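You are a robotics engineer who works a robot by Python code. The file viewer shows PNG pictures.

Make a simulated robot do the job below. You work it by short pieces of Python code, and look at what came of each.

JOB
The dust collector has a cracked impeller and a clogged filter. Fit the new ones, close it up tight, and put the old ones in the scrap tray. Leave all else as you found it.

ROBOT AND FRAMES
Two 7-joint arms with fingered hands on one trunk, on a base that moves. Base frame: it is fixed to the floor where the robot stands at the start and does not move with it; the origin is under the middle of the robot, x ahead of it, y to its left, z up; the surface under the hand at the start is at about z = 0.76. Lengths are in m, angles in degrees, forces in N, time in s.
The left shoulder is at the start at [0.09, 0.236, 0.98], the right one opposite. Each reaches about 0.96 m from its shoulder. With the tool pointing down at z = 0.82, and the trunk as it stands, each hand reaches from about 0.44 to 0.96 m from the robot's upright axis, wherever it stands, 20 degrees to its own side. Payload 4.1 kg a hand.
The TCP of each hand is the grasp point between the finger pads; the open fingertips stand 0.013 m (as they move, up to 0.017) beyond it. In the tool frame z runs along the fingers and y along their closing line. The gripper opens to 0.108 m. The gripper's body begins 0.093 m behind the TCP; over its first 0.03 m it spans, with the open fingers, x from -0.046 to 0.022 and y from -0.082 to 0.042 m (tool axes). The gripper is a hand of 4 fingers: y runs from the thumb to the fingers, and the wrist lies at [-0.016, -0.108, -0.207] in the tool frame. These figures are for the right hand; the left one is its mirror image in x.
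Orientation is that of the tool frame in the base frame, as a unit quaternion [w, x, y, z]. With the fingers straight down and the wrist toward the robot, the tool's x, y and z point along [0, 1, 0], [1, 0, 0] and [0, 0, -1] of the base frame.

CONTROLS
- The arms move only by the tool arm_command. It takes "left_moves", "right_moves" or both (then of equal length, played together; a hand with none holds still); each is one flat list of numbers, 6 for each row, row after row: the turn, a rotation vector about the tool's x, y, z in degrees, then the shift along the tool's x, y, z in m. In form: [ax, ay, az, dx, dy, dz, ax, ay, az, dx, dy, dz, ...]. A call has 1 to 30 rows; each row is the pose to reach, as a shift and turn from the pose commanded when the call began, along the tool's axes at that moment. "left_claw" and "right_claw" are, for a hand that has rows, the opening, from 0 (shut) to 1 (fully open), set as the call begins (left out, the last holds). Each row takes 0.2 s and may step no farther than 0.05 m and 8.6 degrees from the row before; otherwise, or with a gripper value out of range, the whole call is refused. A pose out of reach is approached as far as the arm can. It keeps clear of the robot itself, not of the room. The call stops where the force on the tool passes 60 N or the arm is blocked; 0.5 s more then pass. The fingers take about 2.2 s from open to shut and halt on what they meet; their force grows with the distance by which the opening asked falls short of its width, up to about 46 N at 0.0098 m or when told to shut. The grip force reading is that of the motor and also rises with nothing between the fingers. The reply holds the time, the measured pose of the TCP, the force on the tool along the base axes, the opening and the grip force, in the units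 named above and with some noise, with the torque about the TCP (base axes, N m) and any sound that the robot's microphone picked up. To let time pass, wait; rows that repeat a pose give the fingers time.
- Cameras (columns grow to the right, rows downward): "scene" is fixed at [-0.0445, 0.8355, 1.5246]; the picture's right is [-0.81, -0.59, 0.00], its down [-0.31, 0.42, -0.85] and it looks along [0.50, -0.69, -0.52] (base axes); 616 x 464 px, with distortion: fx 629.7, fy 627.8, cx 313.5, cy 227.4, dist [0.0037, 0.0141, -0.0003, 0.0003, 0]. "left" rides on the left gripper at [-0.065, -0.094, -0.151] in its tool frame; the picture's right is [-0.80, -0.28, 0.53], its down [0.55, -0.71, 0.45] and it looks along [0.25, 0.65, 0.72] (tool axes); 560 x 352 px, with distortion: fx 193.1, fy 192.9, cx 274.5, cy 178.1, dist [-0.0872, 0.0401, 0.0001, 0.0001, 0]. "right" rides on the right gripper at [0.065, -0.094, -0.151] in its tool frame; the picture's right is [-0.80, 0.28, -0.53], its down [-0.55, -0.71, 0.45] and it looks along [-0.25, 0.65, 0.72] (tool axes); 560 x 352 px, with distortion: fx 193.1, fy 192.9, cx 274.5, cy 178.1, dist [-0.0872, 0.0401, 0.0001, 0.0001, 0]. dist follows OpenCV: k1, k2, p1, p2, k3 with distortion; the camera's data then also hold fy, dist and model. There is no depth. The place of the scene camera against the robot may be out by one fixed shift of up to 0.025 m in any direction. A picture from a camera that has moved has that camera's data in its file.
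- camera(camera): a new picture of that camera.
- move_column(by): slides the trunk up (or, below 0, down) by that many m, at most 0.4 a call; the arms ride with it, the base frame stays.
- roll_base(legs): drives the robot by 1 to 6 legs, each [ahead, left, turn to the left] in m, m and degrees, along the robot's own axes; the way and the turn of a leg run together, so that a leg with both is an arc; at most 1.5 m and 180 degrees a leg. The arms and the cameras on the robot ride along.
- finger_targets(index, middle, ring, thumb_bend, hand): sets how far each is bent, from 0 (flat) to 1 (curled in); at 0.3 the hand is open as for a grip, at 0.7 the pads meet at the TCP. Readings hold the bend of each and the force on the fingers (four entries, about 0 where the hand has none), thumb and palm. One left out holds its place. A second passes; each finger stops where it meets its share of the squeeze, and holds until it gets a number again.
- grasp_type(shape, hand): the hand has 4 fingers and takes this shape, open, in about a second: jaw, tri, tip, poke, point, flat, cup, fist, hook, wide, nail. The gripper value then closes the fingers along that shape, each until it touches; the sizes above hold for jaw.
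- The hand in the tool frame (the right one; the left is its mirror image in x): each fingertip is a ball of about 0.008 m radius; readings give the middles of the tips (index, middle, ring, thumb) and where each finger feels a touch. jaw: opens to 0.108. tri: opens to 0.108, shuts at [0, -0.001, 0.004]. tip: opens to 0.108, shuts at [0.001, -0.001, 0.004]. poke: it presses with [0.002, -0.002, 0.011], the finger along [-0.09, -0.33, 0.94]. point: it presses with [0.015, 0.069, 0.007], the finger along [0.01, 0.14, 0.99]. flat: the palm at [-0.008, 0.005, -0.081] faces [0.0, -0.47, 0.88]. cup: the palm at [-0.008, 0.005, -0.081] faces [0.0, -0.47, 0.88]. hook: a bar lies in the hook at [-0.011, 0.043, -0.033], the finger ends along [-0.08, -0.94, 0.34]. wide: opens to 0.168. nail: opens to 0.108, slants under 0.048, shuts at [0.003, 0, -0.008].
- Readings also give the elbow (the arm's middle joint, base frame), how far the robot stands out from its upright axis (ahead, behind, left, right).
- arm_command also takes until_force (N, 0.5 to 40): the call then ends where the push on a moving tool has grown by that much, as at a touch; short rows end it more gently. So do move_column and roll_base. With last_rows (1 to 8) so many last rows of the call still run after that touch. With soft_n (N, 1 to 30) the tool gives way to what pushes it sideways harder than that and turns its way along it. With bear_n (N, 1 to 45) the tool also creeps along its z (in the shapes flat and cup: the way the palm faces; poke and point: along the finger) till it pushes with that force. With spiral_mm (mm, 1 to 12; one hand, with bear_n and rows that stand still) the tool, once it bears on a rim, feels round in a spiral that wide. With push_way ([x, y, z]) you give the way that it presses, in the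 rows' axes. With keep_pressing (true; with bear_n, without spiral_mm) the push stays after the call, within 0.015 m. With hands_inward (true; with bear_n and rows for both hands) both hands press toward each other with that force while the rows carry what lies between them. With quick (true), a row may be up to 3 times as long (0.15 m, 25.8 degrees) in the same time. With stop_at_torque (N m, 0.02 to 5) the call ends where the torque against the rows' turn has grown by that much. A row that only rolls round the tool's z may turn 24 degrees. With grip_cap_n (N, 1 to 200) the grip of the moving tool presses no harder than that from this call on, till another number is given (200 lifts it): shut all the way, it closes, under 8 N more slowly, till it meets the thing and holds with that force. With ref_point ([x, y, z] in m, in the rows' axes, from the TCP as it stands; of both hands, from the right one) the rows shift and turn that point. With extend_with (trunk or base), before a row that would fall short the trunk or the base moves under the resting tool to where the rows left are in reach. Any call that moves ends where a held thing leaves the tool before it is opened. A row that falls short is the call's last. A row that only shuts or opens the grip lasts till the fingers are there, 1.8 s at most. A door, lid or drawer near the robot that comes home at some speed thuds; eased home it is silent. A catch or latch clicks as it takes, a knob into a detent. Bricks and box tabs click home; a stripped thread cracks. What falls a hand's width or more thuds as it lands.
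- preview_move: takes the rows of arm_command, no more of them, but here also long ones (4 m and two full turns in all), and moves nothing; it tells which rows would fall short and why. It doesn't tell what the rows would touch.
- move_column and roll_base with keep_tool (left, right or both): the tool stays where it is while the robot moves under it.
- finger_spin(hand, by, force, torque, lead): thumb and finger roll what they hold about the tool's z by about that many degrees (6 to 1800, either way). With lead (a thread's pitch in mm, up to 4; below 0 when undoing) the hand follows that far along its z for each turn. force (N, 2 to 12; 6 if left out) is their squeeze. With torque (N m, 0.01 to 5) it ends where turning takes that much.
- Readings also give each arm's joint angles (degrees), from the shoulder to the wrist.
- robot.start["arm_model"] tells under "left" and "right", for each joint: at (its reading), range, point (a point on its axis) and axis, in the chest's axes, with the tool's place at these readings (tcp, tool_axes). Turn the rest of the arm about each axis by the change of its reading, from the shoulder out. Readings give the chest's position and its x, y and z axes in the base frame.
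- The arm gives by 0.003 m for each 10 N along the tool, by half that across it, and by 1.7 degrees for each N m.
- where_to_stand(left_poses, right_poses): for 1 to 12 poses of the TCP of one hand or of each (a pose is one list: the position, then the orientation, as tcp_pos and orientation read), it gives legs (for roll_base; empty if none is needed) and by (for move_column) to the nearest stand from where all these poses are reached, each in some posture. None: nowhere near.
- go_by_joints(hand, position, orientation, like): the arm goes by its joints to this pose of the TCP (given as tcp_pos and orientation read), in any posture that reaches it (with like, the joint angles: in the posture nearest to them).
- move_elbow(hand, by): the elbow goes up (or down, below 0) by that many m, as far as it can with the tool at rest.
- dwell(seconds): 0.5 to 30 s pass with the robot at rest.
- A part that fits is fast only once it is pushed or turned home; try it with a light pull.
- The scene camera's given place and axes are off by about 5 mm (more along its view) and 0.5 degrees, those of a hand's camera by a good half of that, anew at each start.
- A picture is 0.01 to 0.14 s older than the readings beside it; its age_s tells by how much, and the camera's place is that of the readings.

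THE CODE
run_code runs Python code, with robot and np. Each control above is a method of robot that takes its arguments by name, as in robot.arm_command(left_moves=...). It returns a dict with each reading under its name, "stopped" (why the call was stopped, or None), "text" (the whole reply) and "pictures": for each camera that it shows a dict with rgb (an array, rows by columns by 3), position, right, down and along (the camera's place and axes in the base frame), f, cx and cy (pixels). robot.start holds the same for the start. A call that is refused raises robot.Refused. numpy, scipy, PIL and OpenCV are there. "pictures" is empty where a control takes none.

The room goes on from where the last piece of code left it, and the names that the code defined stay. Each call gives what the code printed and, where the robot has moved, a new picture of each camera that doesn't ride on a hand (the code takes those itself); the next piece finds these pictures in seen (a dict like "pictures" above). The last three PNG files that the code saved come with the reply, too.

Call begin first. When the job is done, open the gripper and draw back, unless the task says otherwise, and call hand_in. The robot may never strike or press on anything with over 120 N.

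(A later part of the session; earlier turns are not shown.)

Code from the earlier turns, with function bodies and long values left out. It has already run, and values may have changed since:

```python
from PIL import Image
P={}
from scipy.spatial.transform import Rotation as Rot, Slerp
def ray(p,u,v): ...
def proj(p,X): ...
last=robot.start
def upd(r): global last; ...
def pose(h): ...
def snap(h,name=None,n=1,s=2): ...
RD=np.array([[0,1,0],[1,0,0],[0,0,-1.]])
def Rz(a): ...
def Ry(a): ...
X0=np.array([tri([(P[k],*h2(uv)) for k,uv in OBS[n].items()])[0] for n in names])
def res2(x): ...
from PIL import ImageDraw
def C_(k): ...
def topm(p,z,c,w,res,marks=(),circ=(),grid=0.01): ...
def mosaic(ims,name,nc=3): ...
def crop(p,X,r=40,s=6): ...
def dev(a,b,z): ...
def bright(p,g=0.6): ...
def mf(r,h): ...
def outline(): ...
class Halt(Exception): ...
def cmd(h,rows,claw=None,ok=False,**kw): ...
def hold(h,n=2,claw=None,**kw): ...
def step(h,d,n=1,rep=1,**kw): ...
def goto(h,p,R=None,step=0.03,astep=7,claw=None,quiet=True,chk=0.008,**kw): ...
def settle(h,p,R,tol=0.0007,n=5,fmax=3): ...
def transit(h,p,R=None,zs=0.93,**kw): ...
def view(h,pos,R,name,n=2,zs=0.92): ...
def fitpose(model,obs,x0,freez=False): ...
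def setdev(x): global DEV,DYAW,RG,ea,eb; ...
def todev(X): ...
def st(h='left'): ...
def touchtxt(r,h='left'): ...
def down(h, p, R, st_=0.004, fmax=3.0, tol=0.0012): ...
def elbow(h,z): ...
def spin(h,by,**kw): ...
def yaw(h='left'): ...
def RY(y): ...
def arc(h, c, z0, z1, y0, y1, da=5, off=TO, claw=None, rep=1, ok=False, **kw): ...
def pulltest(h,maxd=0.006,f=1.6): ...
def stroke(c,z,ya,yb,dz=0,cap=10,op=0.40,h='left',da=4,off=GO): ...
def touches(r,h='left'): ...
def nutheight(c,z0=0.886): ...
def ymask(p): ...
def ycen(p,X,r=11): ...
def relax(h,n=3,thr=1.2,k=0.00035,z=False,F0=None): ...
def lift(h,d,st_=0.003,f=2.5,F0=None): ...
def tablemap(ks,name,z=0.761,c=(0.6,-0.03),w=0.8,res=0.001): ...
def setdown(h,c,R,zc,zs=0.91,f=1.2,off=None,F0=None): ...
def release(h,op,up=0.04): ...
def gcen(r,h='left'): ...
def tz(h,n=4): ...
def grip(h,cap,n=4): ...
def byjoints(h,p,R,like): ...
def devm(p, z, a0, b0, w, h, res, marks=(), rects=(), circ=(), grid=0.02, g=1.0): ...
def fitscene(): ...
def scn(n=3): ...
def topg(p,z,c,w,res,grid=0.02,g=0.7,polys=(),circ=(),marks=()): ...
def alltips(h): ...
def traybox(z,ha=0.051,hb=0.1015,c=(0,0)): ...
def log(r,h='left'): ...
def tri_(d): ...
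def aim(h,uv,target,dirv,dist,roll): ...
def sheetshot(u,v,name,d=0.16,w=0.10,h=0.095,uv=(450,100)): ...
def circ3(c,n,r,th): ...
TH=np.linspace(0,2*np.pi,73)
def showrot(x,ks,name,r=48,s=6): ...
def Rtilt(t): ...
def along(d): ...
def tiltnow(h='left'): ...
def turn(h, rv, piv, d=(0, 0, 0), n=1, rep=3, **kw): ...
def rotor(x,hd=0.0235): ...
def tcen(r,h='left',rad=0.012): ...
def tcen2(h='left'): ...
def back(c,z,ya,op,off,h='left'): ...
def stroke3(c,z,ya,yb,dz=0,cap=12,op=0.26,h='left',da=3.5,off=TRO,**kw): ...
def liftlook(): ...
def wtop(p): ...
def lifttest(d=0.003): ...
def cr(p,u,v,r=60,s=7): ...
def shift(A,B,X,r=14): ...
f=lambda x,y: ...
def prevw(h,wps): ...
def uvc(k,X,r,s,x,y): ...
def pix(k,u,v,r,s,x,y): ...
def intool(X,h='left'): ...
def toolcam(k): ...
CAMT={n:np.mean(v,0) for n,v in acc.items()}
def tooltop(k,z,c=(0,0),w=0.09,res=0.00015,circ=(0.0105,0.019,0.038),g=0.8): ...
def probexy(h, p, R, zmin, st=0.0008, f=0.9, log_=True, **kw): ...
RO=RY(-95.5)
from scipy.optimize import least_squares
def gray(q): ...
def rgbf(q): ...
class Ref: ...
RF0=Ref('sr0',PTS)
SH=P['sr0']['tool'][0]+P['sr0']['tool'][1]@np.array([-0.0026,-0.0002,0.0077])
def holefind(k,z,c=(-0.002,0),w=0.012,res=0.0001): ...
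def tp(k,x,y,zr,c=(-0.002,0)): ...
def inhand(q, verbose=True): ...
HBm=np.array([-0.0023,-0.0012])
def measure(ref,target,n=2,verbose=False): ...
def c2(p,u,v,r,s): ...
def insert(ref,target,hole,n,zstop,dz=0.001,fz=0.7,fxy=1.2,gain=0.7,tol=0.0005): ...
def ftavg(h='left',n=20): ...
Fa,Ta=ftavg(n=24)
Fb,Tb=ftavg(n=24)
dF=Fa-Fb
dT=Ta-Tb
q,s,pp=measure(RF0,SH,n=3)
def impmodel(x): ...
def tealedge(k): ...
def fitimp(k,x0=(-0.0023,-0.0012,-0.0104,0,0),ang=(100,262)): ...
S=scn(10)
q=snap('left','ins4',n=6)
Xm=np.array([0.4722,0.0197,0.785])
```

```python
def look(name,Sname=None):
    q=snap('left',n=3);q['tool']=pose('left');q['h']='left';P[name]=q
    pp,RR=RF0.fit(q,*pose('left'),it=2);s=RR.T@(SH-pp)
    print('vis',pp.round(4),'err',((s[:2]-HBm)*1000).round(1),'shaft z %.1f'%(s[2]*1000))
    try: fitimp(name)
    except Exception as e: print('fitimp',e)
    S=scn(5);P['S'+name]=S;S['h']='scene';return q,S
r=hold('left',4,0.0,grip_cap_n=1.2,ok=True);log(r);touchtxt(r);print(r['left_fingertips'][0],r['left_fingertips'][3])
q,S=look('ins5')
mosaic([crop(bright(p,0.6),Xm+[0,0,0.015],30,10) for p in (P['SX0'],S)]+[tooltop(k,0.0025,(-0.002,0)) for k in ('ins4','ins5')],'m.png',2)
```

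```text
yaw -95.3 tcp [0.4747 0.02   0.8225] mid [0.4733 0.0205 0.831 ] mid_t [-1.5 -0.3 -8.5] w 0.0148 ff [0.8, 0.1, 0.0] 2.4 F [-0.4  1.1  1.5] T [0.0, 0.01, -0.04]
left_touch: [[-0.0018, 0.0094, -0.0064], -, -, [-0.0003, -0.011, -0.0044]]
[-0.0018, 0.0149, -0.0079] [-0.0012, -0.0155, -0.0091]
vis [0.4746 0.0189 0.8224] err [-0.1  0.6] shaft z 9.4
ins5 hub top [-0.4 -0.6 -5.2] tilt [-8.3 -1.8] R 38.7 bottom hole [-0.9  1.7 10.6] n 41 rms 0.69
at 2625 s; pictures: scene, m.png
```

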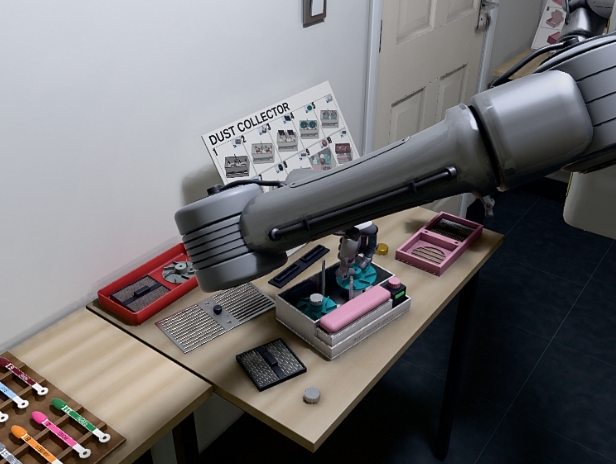

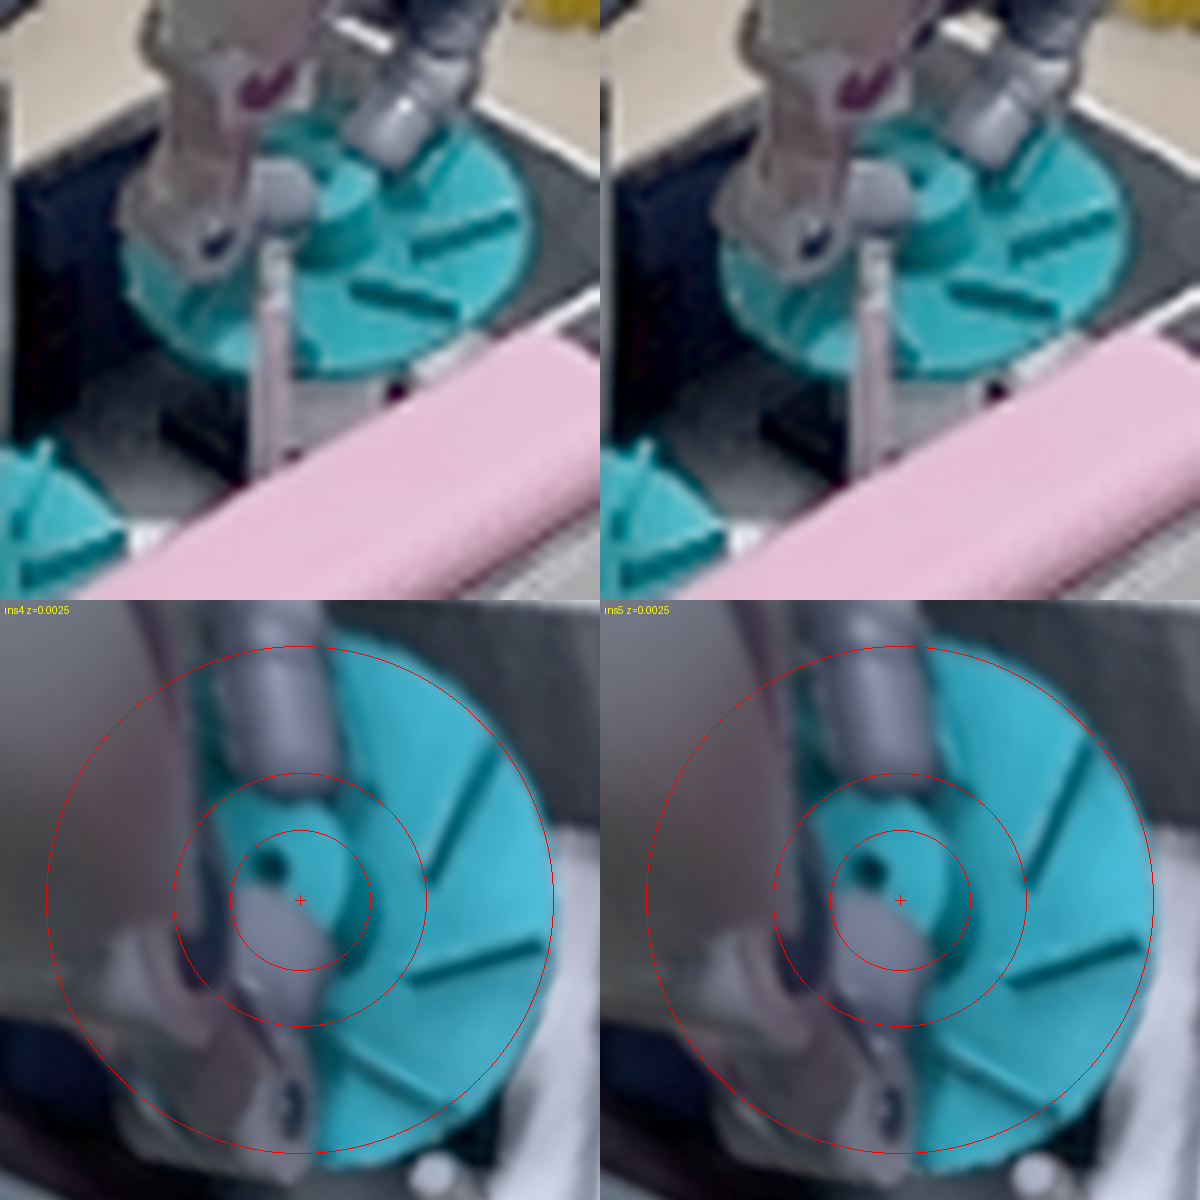

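```python
def turnt(h,rvdeg,piv,d=(0,0,0),n=3,rep=3,**kw):
    rows=[]
    for i in range(1,n+1):
        rv=np.array(rvdeg,float)*i/n;Rr=Rot.from_rotvec(np.radians(rv)).as_matrix()
        rows.append(list(rv)+list(np.array(piv)-Rr@np.array(piv)+np.array(d)*i/n))
    return cmd(h,rows+[rows[-1]]*rep,**kw)
def look(name):
    q=snap('left',n=3);q['tool']=pose('left');q['h']='left';P[name]=q
    pp,RR=RF0.fit(q,*pose('left'),it=2)
    x=fitimp(name);dx=x[:5]-X0[:5]
    top=pp+RR@(np.array([-0.0023,-0.0012,-0.0104])+dx[:3]);ax=RR@Rot.from_rotvec([dx[3],dx[4],0]).apply([0,0,1]);bot=top+0.016*ax
    print('  vis',pp.round(4),'top-SH',((top-SH)*1000).round(1),'bottom-SH',((bot-SH)*1000).round(1),'lean deg (bottom toward x,y)',np.degrees(ax[:2]).round(1))
    S=scn(5);P['S'+name]=S;S['h']='scene';return q,S
X0=fitimp('ni21')
q,S=look('ins5')
r=turnt('left',[4.2,1.7,0],[-0.002,-0.001,-0.001],ok=True);log(r);touchtxt(r)
q,S=look('ins6')
mosaic([crop(bright(p,0.6),Xm+[0,0,0.015],30,10) for p in (P['Sins5'],S)]+[tooltop(k,0.0025,(-0.002,0)) for k in ('ins5','ins6')],'m.png',2)
```

```text
ni21 hub top [-0.3  1.3 -6.4] tilt [0.5 2.9] R 38.7 bottom hole [0.5 1.1 9.5] n 41 rms 0.50
ins5 hub top [-0.4 -0.6 -5.2] tilt [-8.3 -1.7] R 38.7 bottom hole [-0.9  1.7 10.7] n 41 rms 0.72
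  vis [0.4746 0.0188 0.8224] top-SH [ 0.3  2.4 18.5] bottom-SH [-1.2  0.1  2.7] lean deg (bottom toward x,y) [-5.6 -8.5]
yaw -95.3 tcp [0.4741 0.0171 0.822 ] mid [0.4719 0.0173 0.8298] mid_t [-2.  -0.6 -7.8] w 0.013 ff [0.7, 0.1, 0.0] 0.8 F [-0.4 -0.1 -0.1] T [0.01, -0.03, 0.01]
left_touch: [[-0.0022, 0.0077, -0.005], -, -, [0.0046, -0.0103, -0.0013]]
ins6 hub top [ -8.5 -11.  -32.1] tilt [ 5.9 12.7] R 38.8 bottom hole [ -5.  -12.7 -16.6] n 41 rms 1.66
  vis [0.4746 0.0183 0.8217] top-SH [-7.9 10.6 45.4] bottom-SH [-4.6 12.9 29.9] lean deg (bottom toward x,y) [12.   8.2]
at 2626 s; pictures: scene, m.png
```

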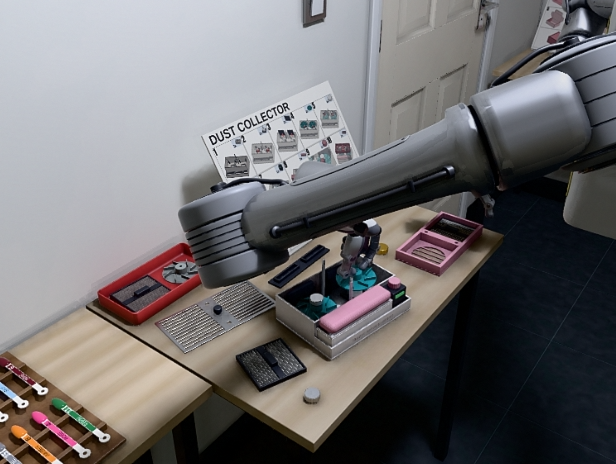

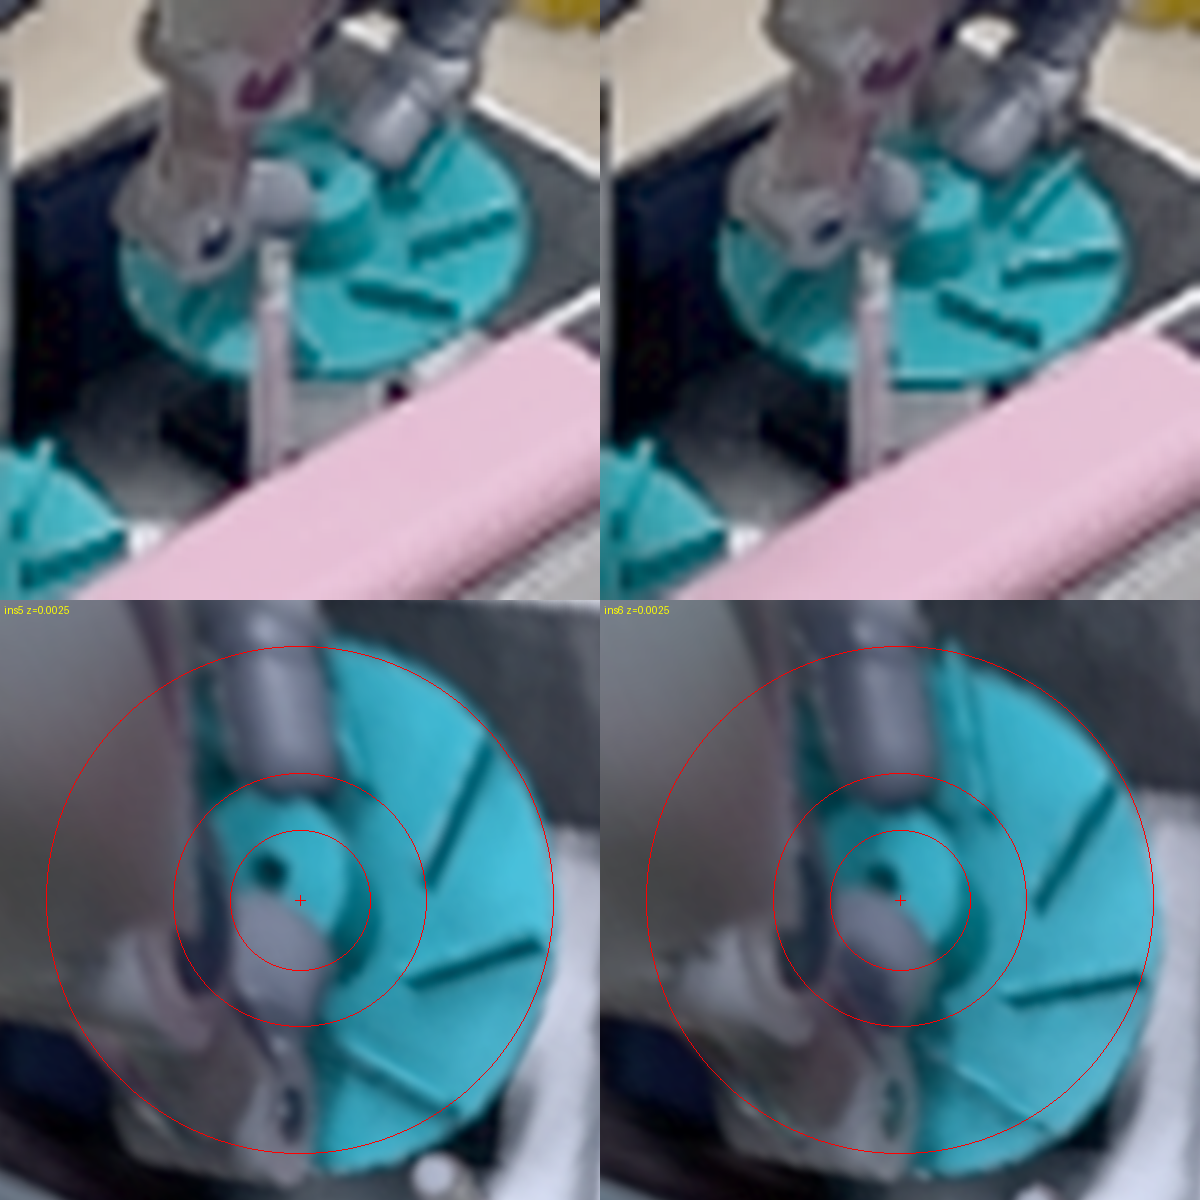

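```python
hf0=holefind
def fit2(k,xy,zr=0.0025):
    global holefind
    Xh=np.array([-0.002+(300-xy[0])*0.00015,(300-xy[1])*0.00015,zr]);o=CAMT['position'];Xh=o+(Xh-o)*(-0.0104-o[2])/(zr-o[2])
    holefind=lambda *a,**kw:Xh
    try: x=fitimp(k)
    finally: holefind=hf0
    pp,RR=RF0.fit(P[k],*P[k]['tool'],it=2);dx=x[:5]-X0[:5]
    top=pp+RR@(np.array([-0.0023,-0.0012,-0.0104])+dx[:3]);ax=RR@Rot.from_rotvec([dx[3],dx[4],0]).apply([0,0,1]);bot=top+0.016*ax
    print('  vis',pp.round(4),'top-SH',((top-SH)*1000).round(1),'bottom-SH',((bot-SH)*1000).round(1),'lean',np.degrees(ax[:2]).round(1));return top,ax
fit2('ins5',(269,271));fit2('ins6',(281,281))
def scenefit(S,x0=None,show=None):
    from scipy.ndimage import map_coordinates
    a=S['rgb'].astype(float);t=(a[:,:,1]+a[:,:,2])/2-a[:,:,0];t=t/(a.sum(2)/3+30)
    return t
def ringdraw(S,top,ax,r=30,s=14):
    u,v=proj(S,SH)[0];u0=int(u-r);v0=int(v-r)
    im=Image.fromarray(bright(S,0.6)['rgb']).crop((u0,v0,u0+2*r,v0+2*r)).resize((2*r*s,2*r*s),Image.LANCZOS);d=ImageDraw.Draw(im)
    for c in (circ3(top,-ax,0.0105,TH),circ3(top+0.0135*ax,-ax,0.038,TH)):
        for uu,vv in (proj(S,c)-[u0,v0]+0.5)*s: d.ellipse([uu-1.5,vv-1.5,uu+1.5,vv+1.5],fill=(255,0,0))
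    return im
mosaic([ringdraw(P['Sins5'],*fit2('ins5',(269,271))),ringdraw(P['Sins6'],*fit2('ins6',(281,281)))],'m.png')
```

```text
ins5 hub top [-0.3 -0.2 -4.5] tilt [-8.7 -1.7] R 38.7 bottom hole [-0.8  2.2 11.4] n 41 rms 0.73
  vis [0.4746 0.0188 0.8224] top-SH [ 0.4  2.1 17.8] bottom-SH [-1.2 -0.4  2. ] lean [-5.6 -8.8]
ins6 hub top [-1.2 -0.2 -2.3] tilt [-8.5  2.5] R 38.6 bottom hole [-0.5  2.2 13.5] n 41 rms 1.16
  vis [0.4746 0.0183 0.8217] top-SH [-0.8  1.1 15.1] bottom-SH [-0.6 -0.2 -0.8] lean [ 0.6 -5. ]
ins5 hub top [-0.3 -0.2 -4.5] tilt [-8.7 -1.7] R 38.7 bottom hole [-0.8  2.2 11.4] n 41 rms 0.73
  vis [0.4746 0.0188 0.8224] top-SH [ 0.4  2.1 17.8] bottom-SH [-1.2 -0.4  2. ] lean [-5.6 -8.8]
ins6 hub top [-1.2 -0.2 -2.3] tilt [-8.5  2.5] R 38.6 bottom hole [-0.5  2.2 13.5] n 41 rms 1.16
  vis [0.4746 0.0183 0.8217] top-SH [-0.8  1.1 15.1] bottom-SH [-0.6 -0.2 -0.8] lean [ 0.6 -5. ]
at 2626 s; pictures: m.png
```

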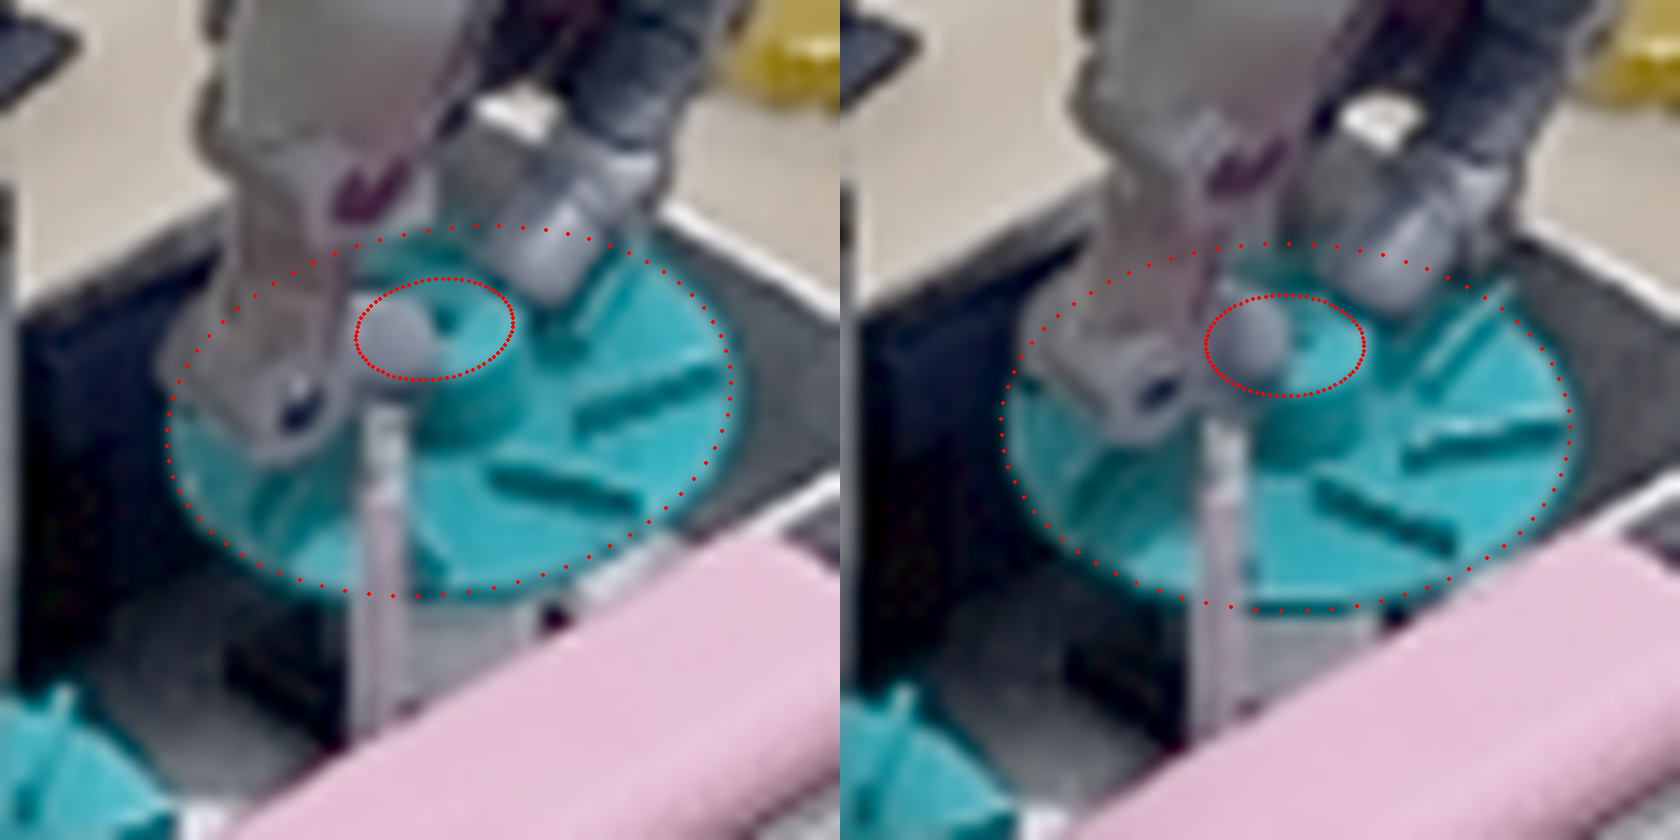

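```python
R_=pose('left')[1]
r=turnt('left',[2.5,0,0],[-0.002,-0.001,-0.003],d=R_.T@np.array([0,0,-0.003]),n=3,rep=3,ok=True);log(r);touchtxt(r)
q=snap('left','ins7',n=2);S7=scn(3)
if mf(r,'left')[2]<1.0 and np.linalg.norm(mf(r,'left')[:2])<1.2:
    r=step('left',[0,0,-0.004],4,3,ok=True);log(r);touchtxt(r)
q=snap('left','ins8',n=2);S8=scn(3)
mosaic([crop(bright(p,0.6),Xm+[0,0,0.015],30,10) for p in (P['Sins6'],S7,S8)]+[tooltop(k,0.0025,(-0.002,0)) for k in ('ins6','ins7','ins8')],'m.png',3)
```

```text
| stopped in row 2 (left hand): the held thing left the tool; the commanded pose is now the measured one
yaw -95.5 tcp [0.4742 0.0173 0.8218] mid [0.4717 0.0175 0.8299] mid_t [-2.4 -0.6 -8.2] w 0.0039 ff [0.0, 0.0, 0.0] 0.1 F [0.8 0.3 0.4] T [-0.02, 0.01, -0.01]
yaw -95.5 tcp [0.4739 0.0178 0.8179] mid [0.4711 0.0172 0.826 ] mid_t [-2.6  0.3 -8.2] w 0.0 ff [0.0, 0.1, 0.0] 0.1 F [-0.2 -0.2 -0. ] T [0.03, -0.01, 0.02]
at 2628 s; pictures: scene, ins7.png, ins8.png, m.png
```

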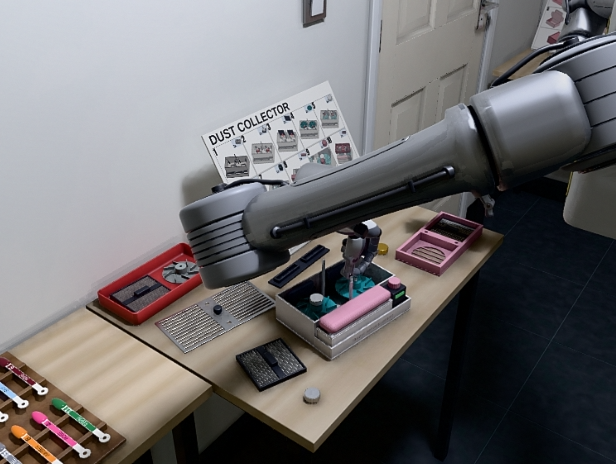

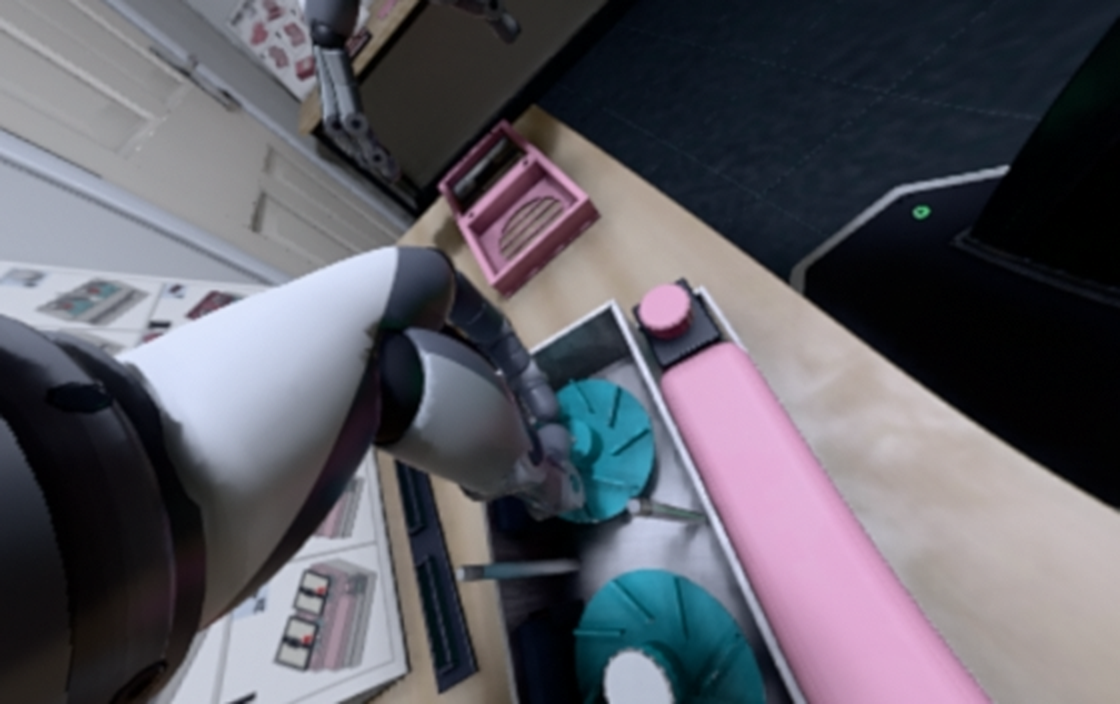

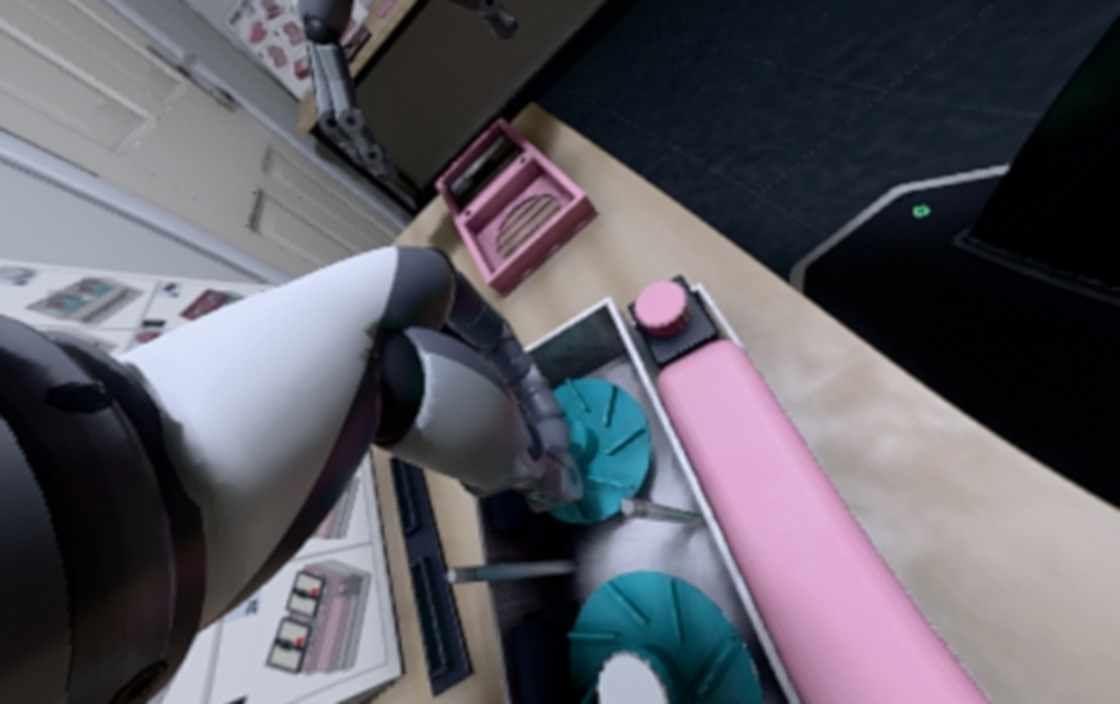

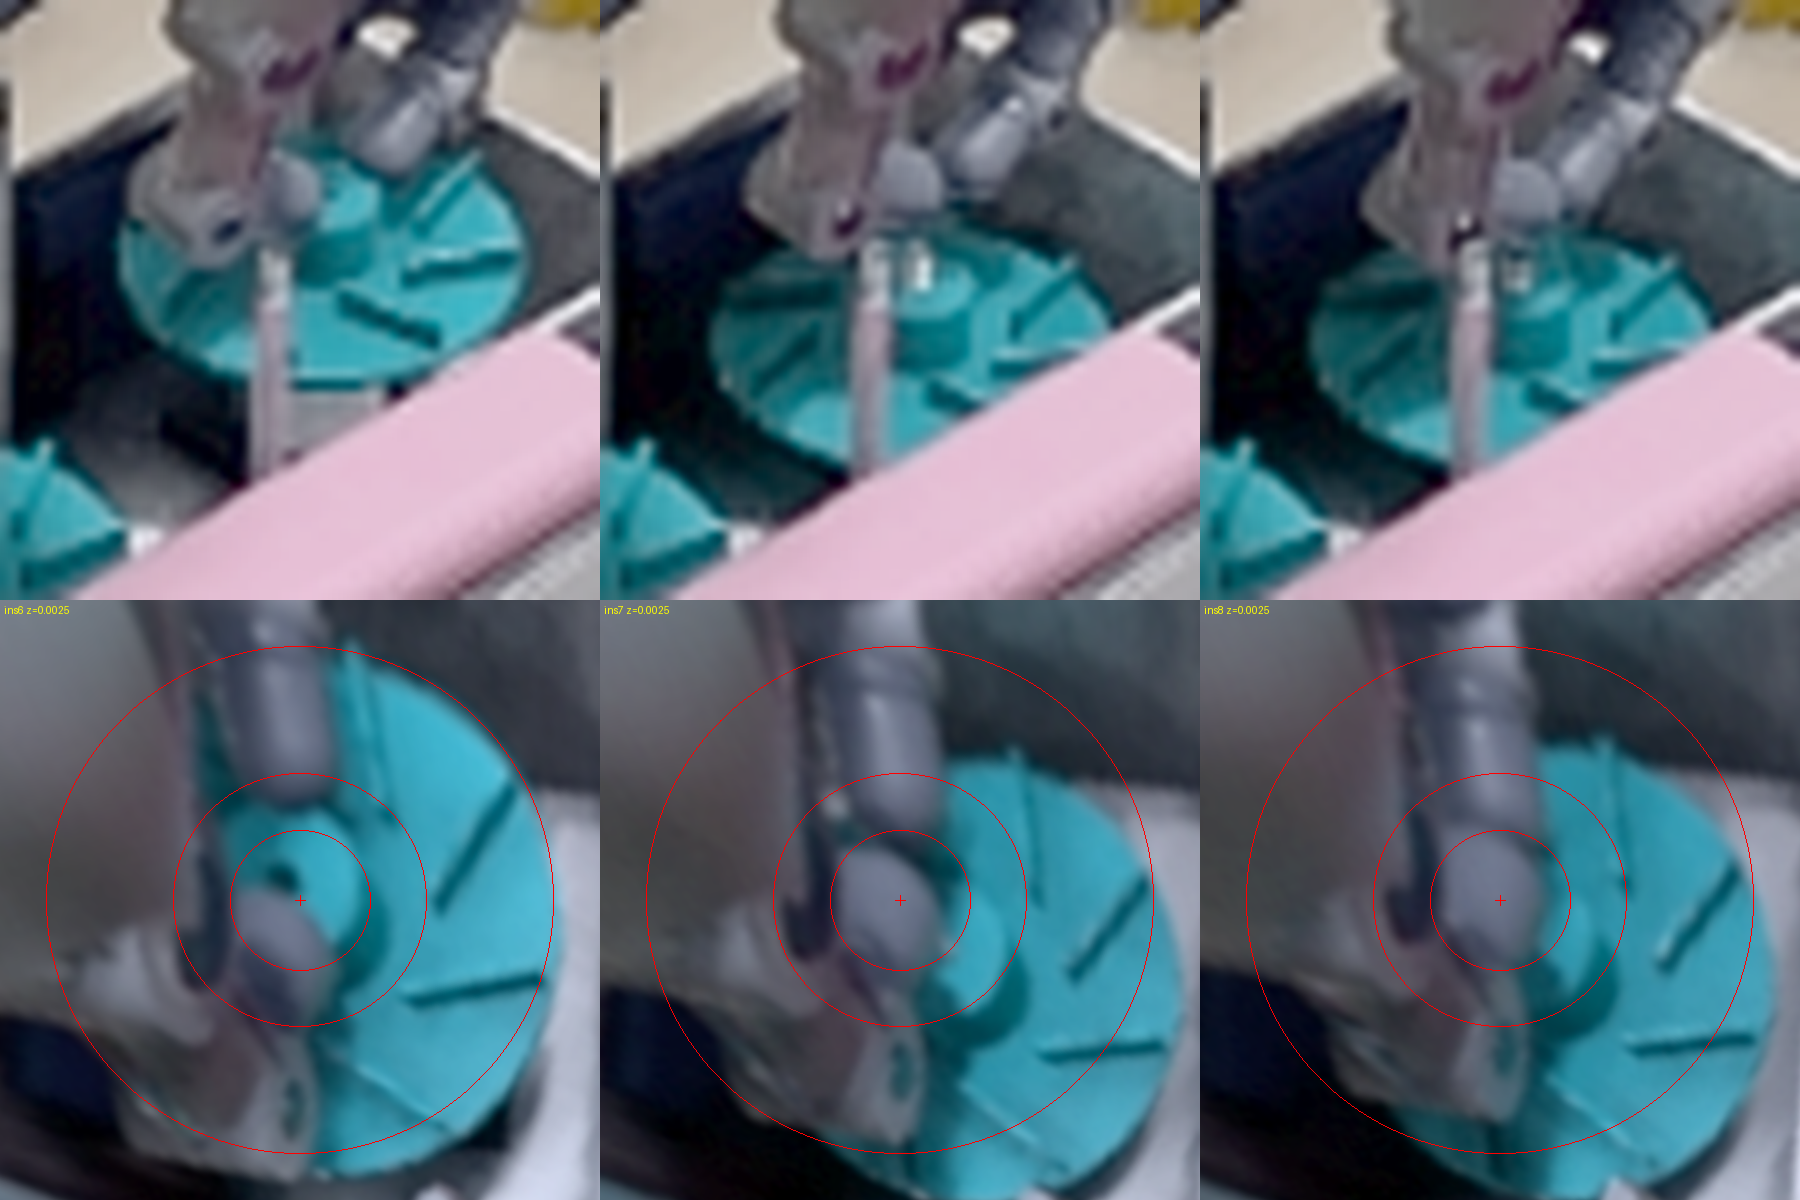

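```python
step('left',[0,0,0.012],3,1)
goto('left',[0.474,0.019,0.90],RO,step=0.015,claw=0.25,grip_cap_n=20)
upd(robot.grasp_type(shape='tri',hand='left'));hold('left',2,0.26)
p=view('left',[0.535,0.065,0.885],Rz(-75)@Ry(-3)@RD,'q1',n=4,zs=0.9)
p=view('left',[0.555,0.03,0.875],Rz(-40)@Ry(12)@RD,'q2',n=4,zs=0.885)
p=view('left',[0.545,0.035,0.92],Rz(-100)@Ry(10)@RD,'q3',n=4,zs=0.92)
S=scn(5);P['SQ']=S;S['h']='scene'
X=np.array([0.4722,0.019,0.803])
mosaic([crop(bright(C_(k),0.8),X,40,6) for k in ['b1','b2','b3']]+[crop(bright(P['SW7'],0.8),X,30,8)]+[crop(bright(C_(k),0.8),X,40,6) for k in ['q1','q2','q3']]+[crop(bright(S,0.8),X,30,8)],'m.png',4)
```

```text
at 2643 s; pictures: scene, q2.png, q3.png, m.png
```

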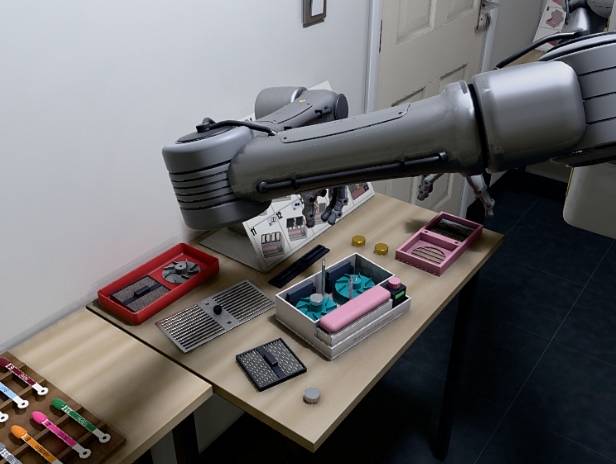

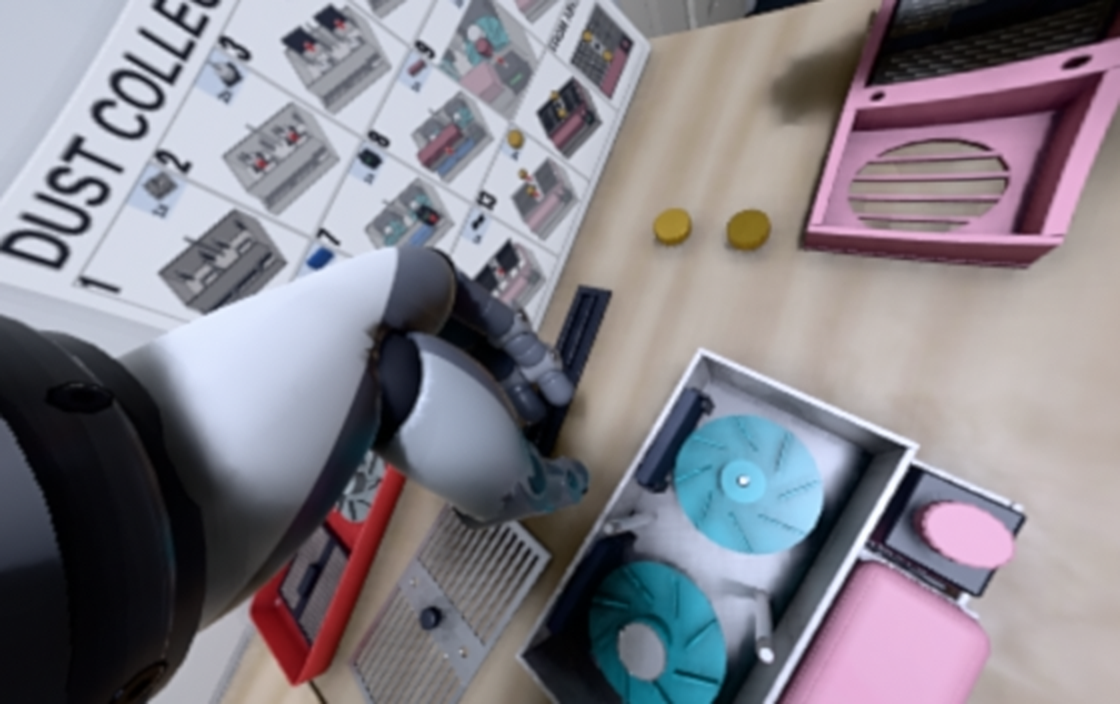

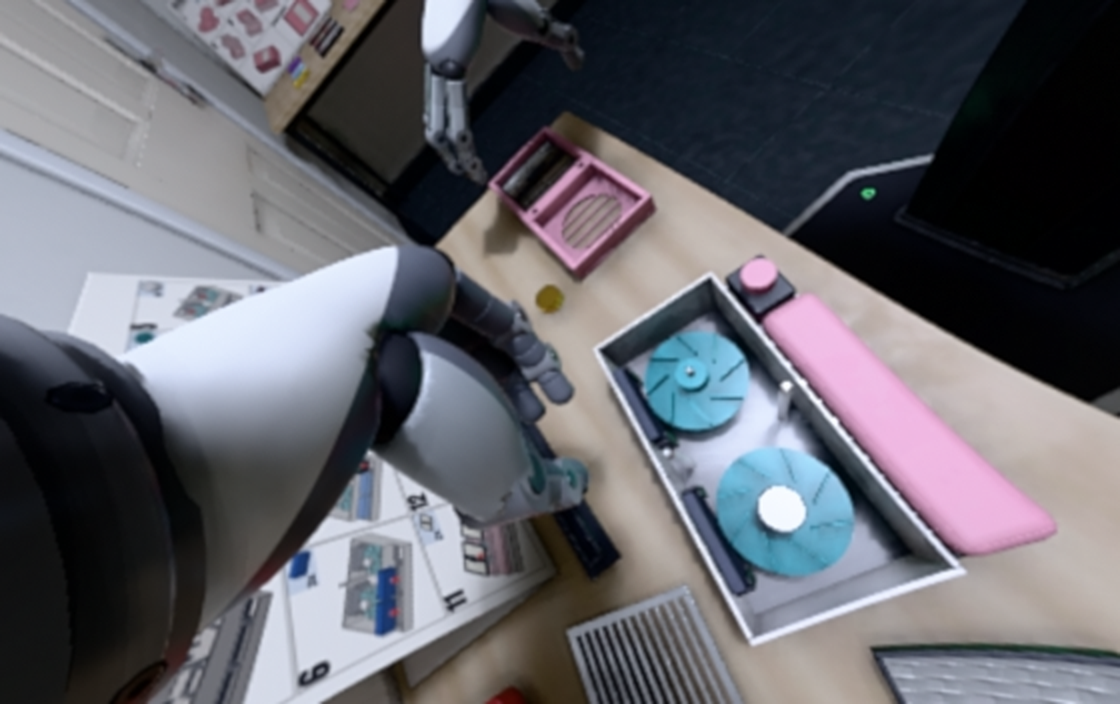

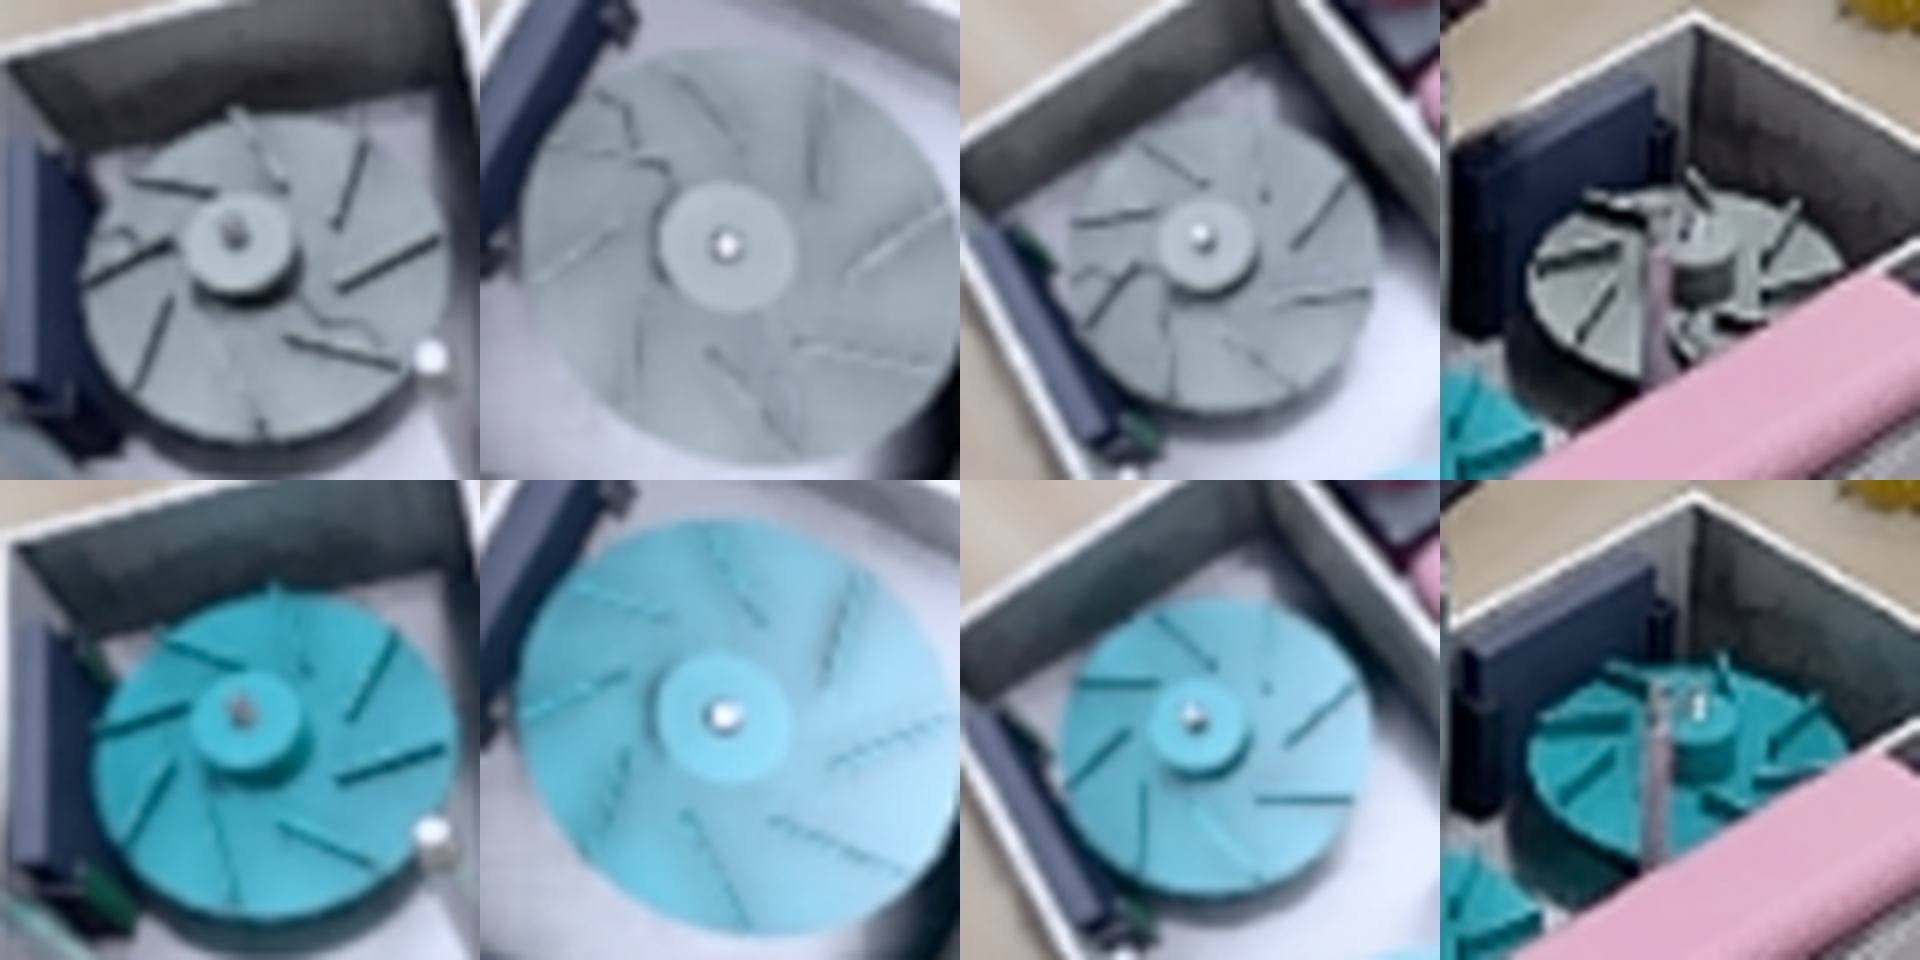

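```python
def autoref(k,L):
    R_=Ref(k,[]);R_.pts=[]
    c=R_.cam(P[k],R_.p,R_.R)
    for X,r in L:
        u,v=proj(c,X)[0]
        if 12<u<548 and 10<v<342 and not (u<300 and 120<v<275): R_.pts.append((np.array(X),r))
    return R_
DL=[(dev(-0.0495,-0.1005,0.820),0.008),(dev(0.0495,-0.1005,0.820),0.008),(dev(0.0495,0.1005,0.820),0.008),(dev(-0.0495,0.1005,0.820),0.008)]+[RF0.pts[i] for i in (1,2,3)]+[(dev(0,0.0495,0.8155),0.016),(dev(-0.036,0,0.857),0.005),(dev(0.043,-0.075,0.813),0.008),(dev(0.043,-0.025,0.813),0.008),(dev(0.043,0.025,0.813),0.008)]
CQ={}
for a,b in (('b1','q1'),('b2','q2'),('b3','q3')):
    R_=autoref(a,DL);pp,RR=R_.fit(P[b],*P[b]['tool'],verbose=True)
    CQ[a]=R_.cam(P[a],*P[a]['tool']);CQ[b]=R_.cam(P[b],pp,RR)
c0=np.array([0.4722,0.019,0])
ims=[topm(bright(CQ[k],0.8),0.806,c0,0.05,0.0001,marks=[c0],circ=[(c0,0.011)]) for k in ('b1','b2','b3','q1','q2','q3')]
mosaic(ims,'m.png')
ims=[topm(bright(CQ[k],0.8),0.7925,c0,0.09,0.00018,marks=[c0],circ=[(c0,0.038)]) for k in ('b1','b2','b3','q1','q2','q3')]
mosaic(ims,'m2.png')
```

```text
n 11 of 11 res px [0.19 0.18 0.06 0.22 0.18 0.17 0.02 0.19 0.22 0.14 0.24] ncc [0.99, 0.99, 0.97, 0.99, 0.99, 0.99, 0.99, 0.85, 0.99, 0.99, 0.99] dp [ 0.2 -0.6  1.4] dr [ 0.16  0.08 -0.08]
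  n 11 of 11 res px [0.18 0.15 0.07 0.26 0.17 0.2  0.33 0.21 0.16 0.23 0.05] ncc [0.99, 0.99, 0.99, 0.99, 0.99, 0.96, 0.99, 0.98, 0.98, 0.98, 0.98] dp [-0.1  0.4  0.2] dr [-0.06 -0.06  0.01]
  n 11 of 11 res px [0.09 0.04 0.02 0.05 0.26 0.08 0.1  0.07 0.08 0.05 0.1 ] ncc [0.99, 0.99, 0.99, 1.0, 0.99, 0.99, 0.99, 0.95, 0.98, 0.98, 0.99] dp [ 1.  -0.3 -0.6] dr [ 0.1   0.03 -0.13]
at 2643 s; pictures: m.png, m2.png
```

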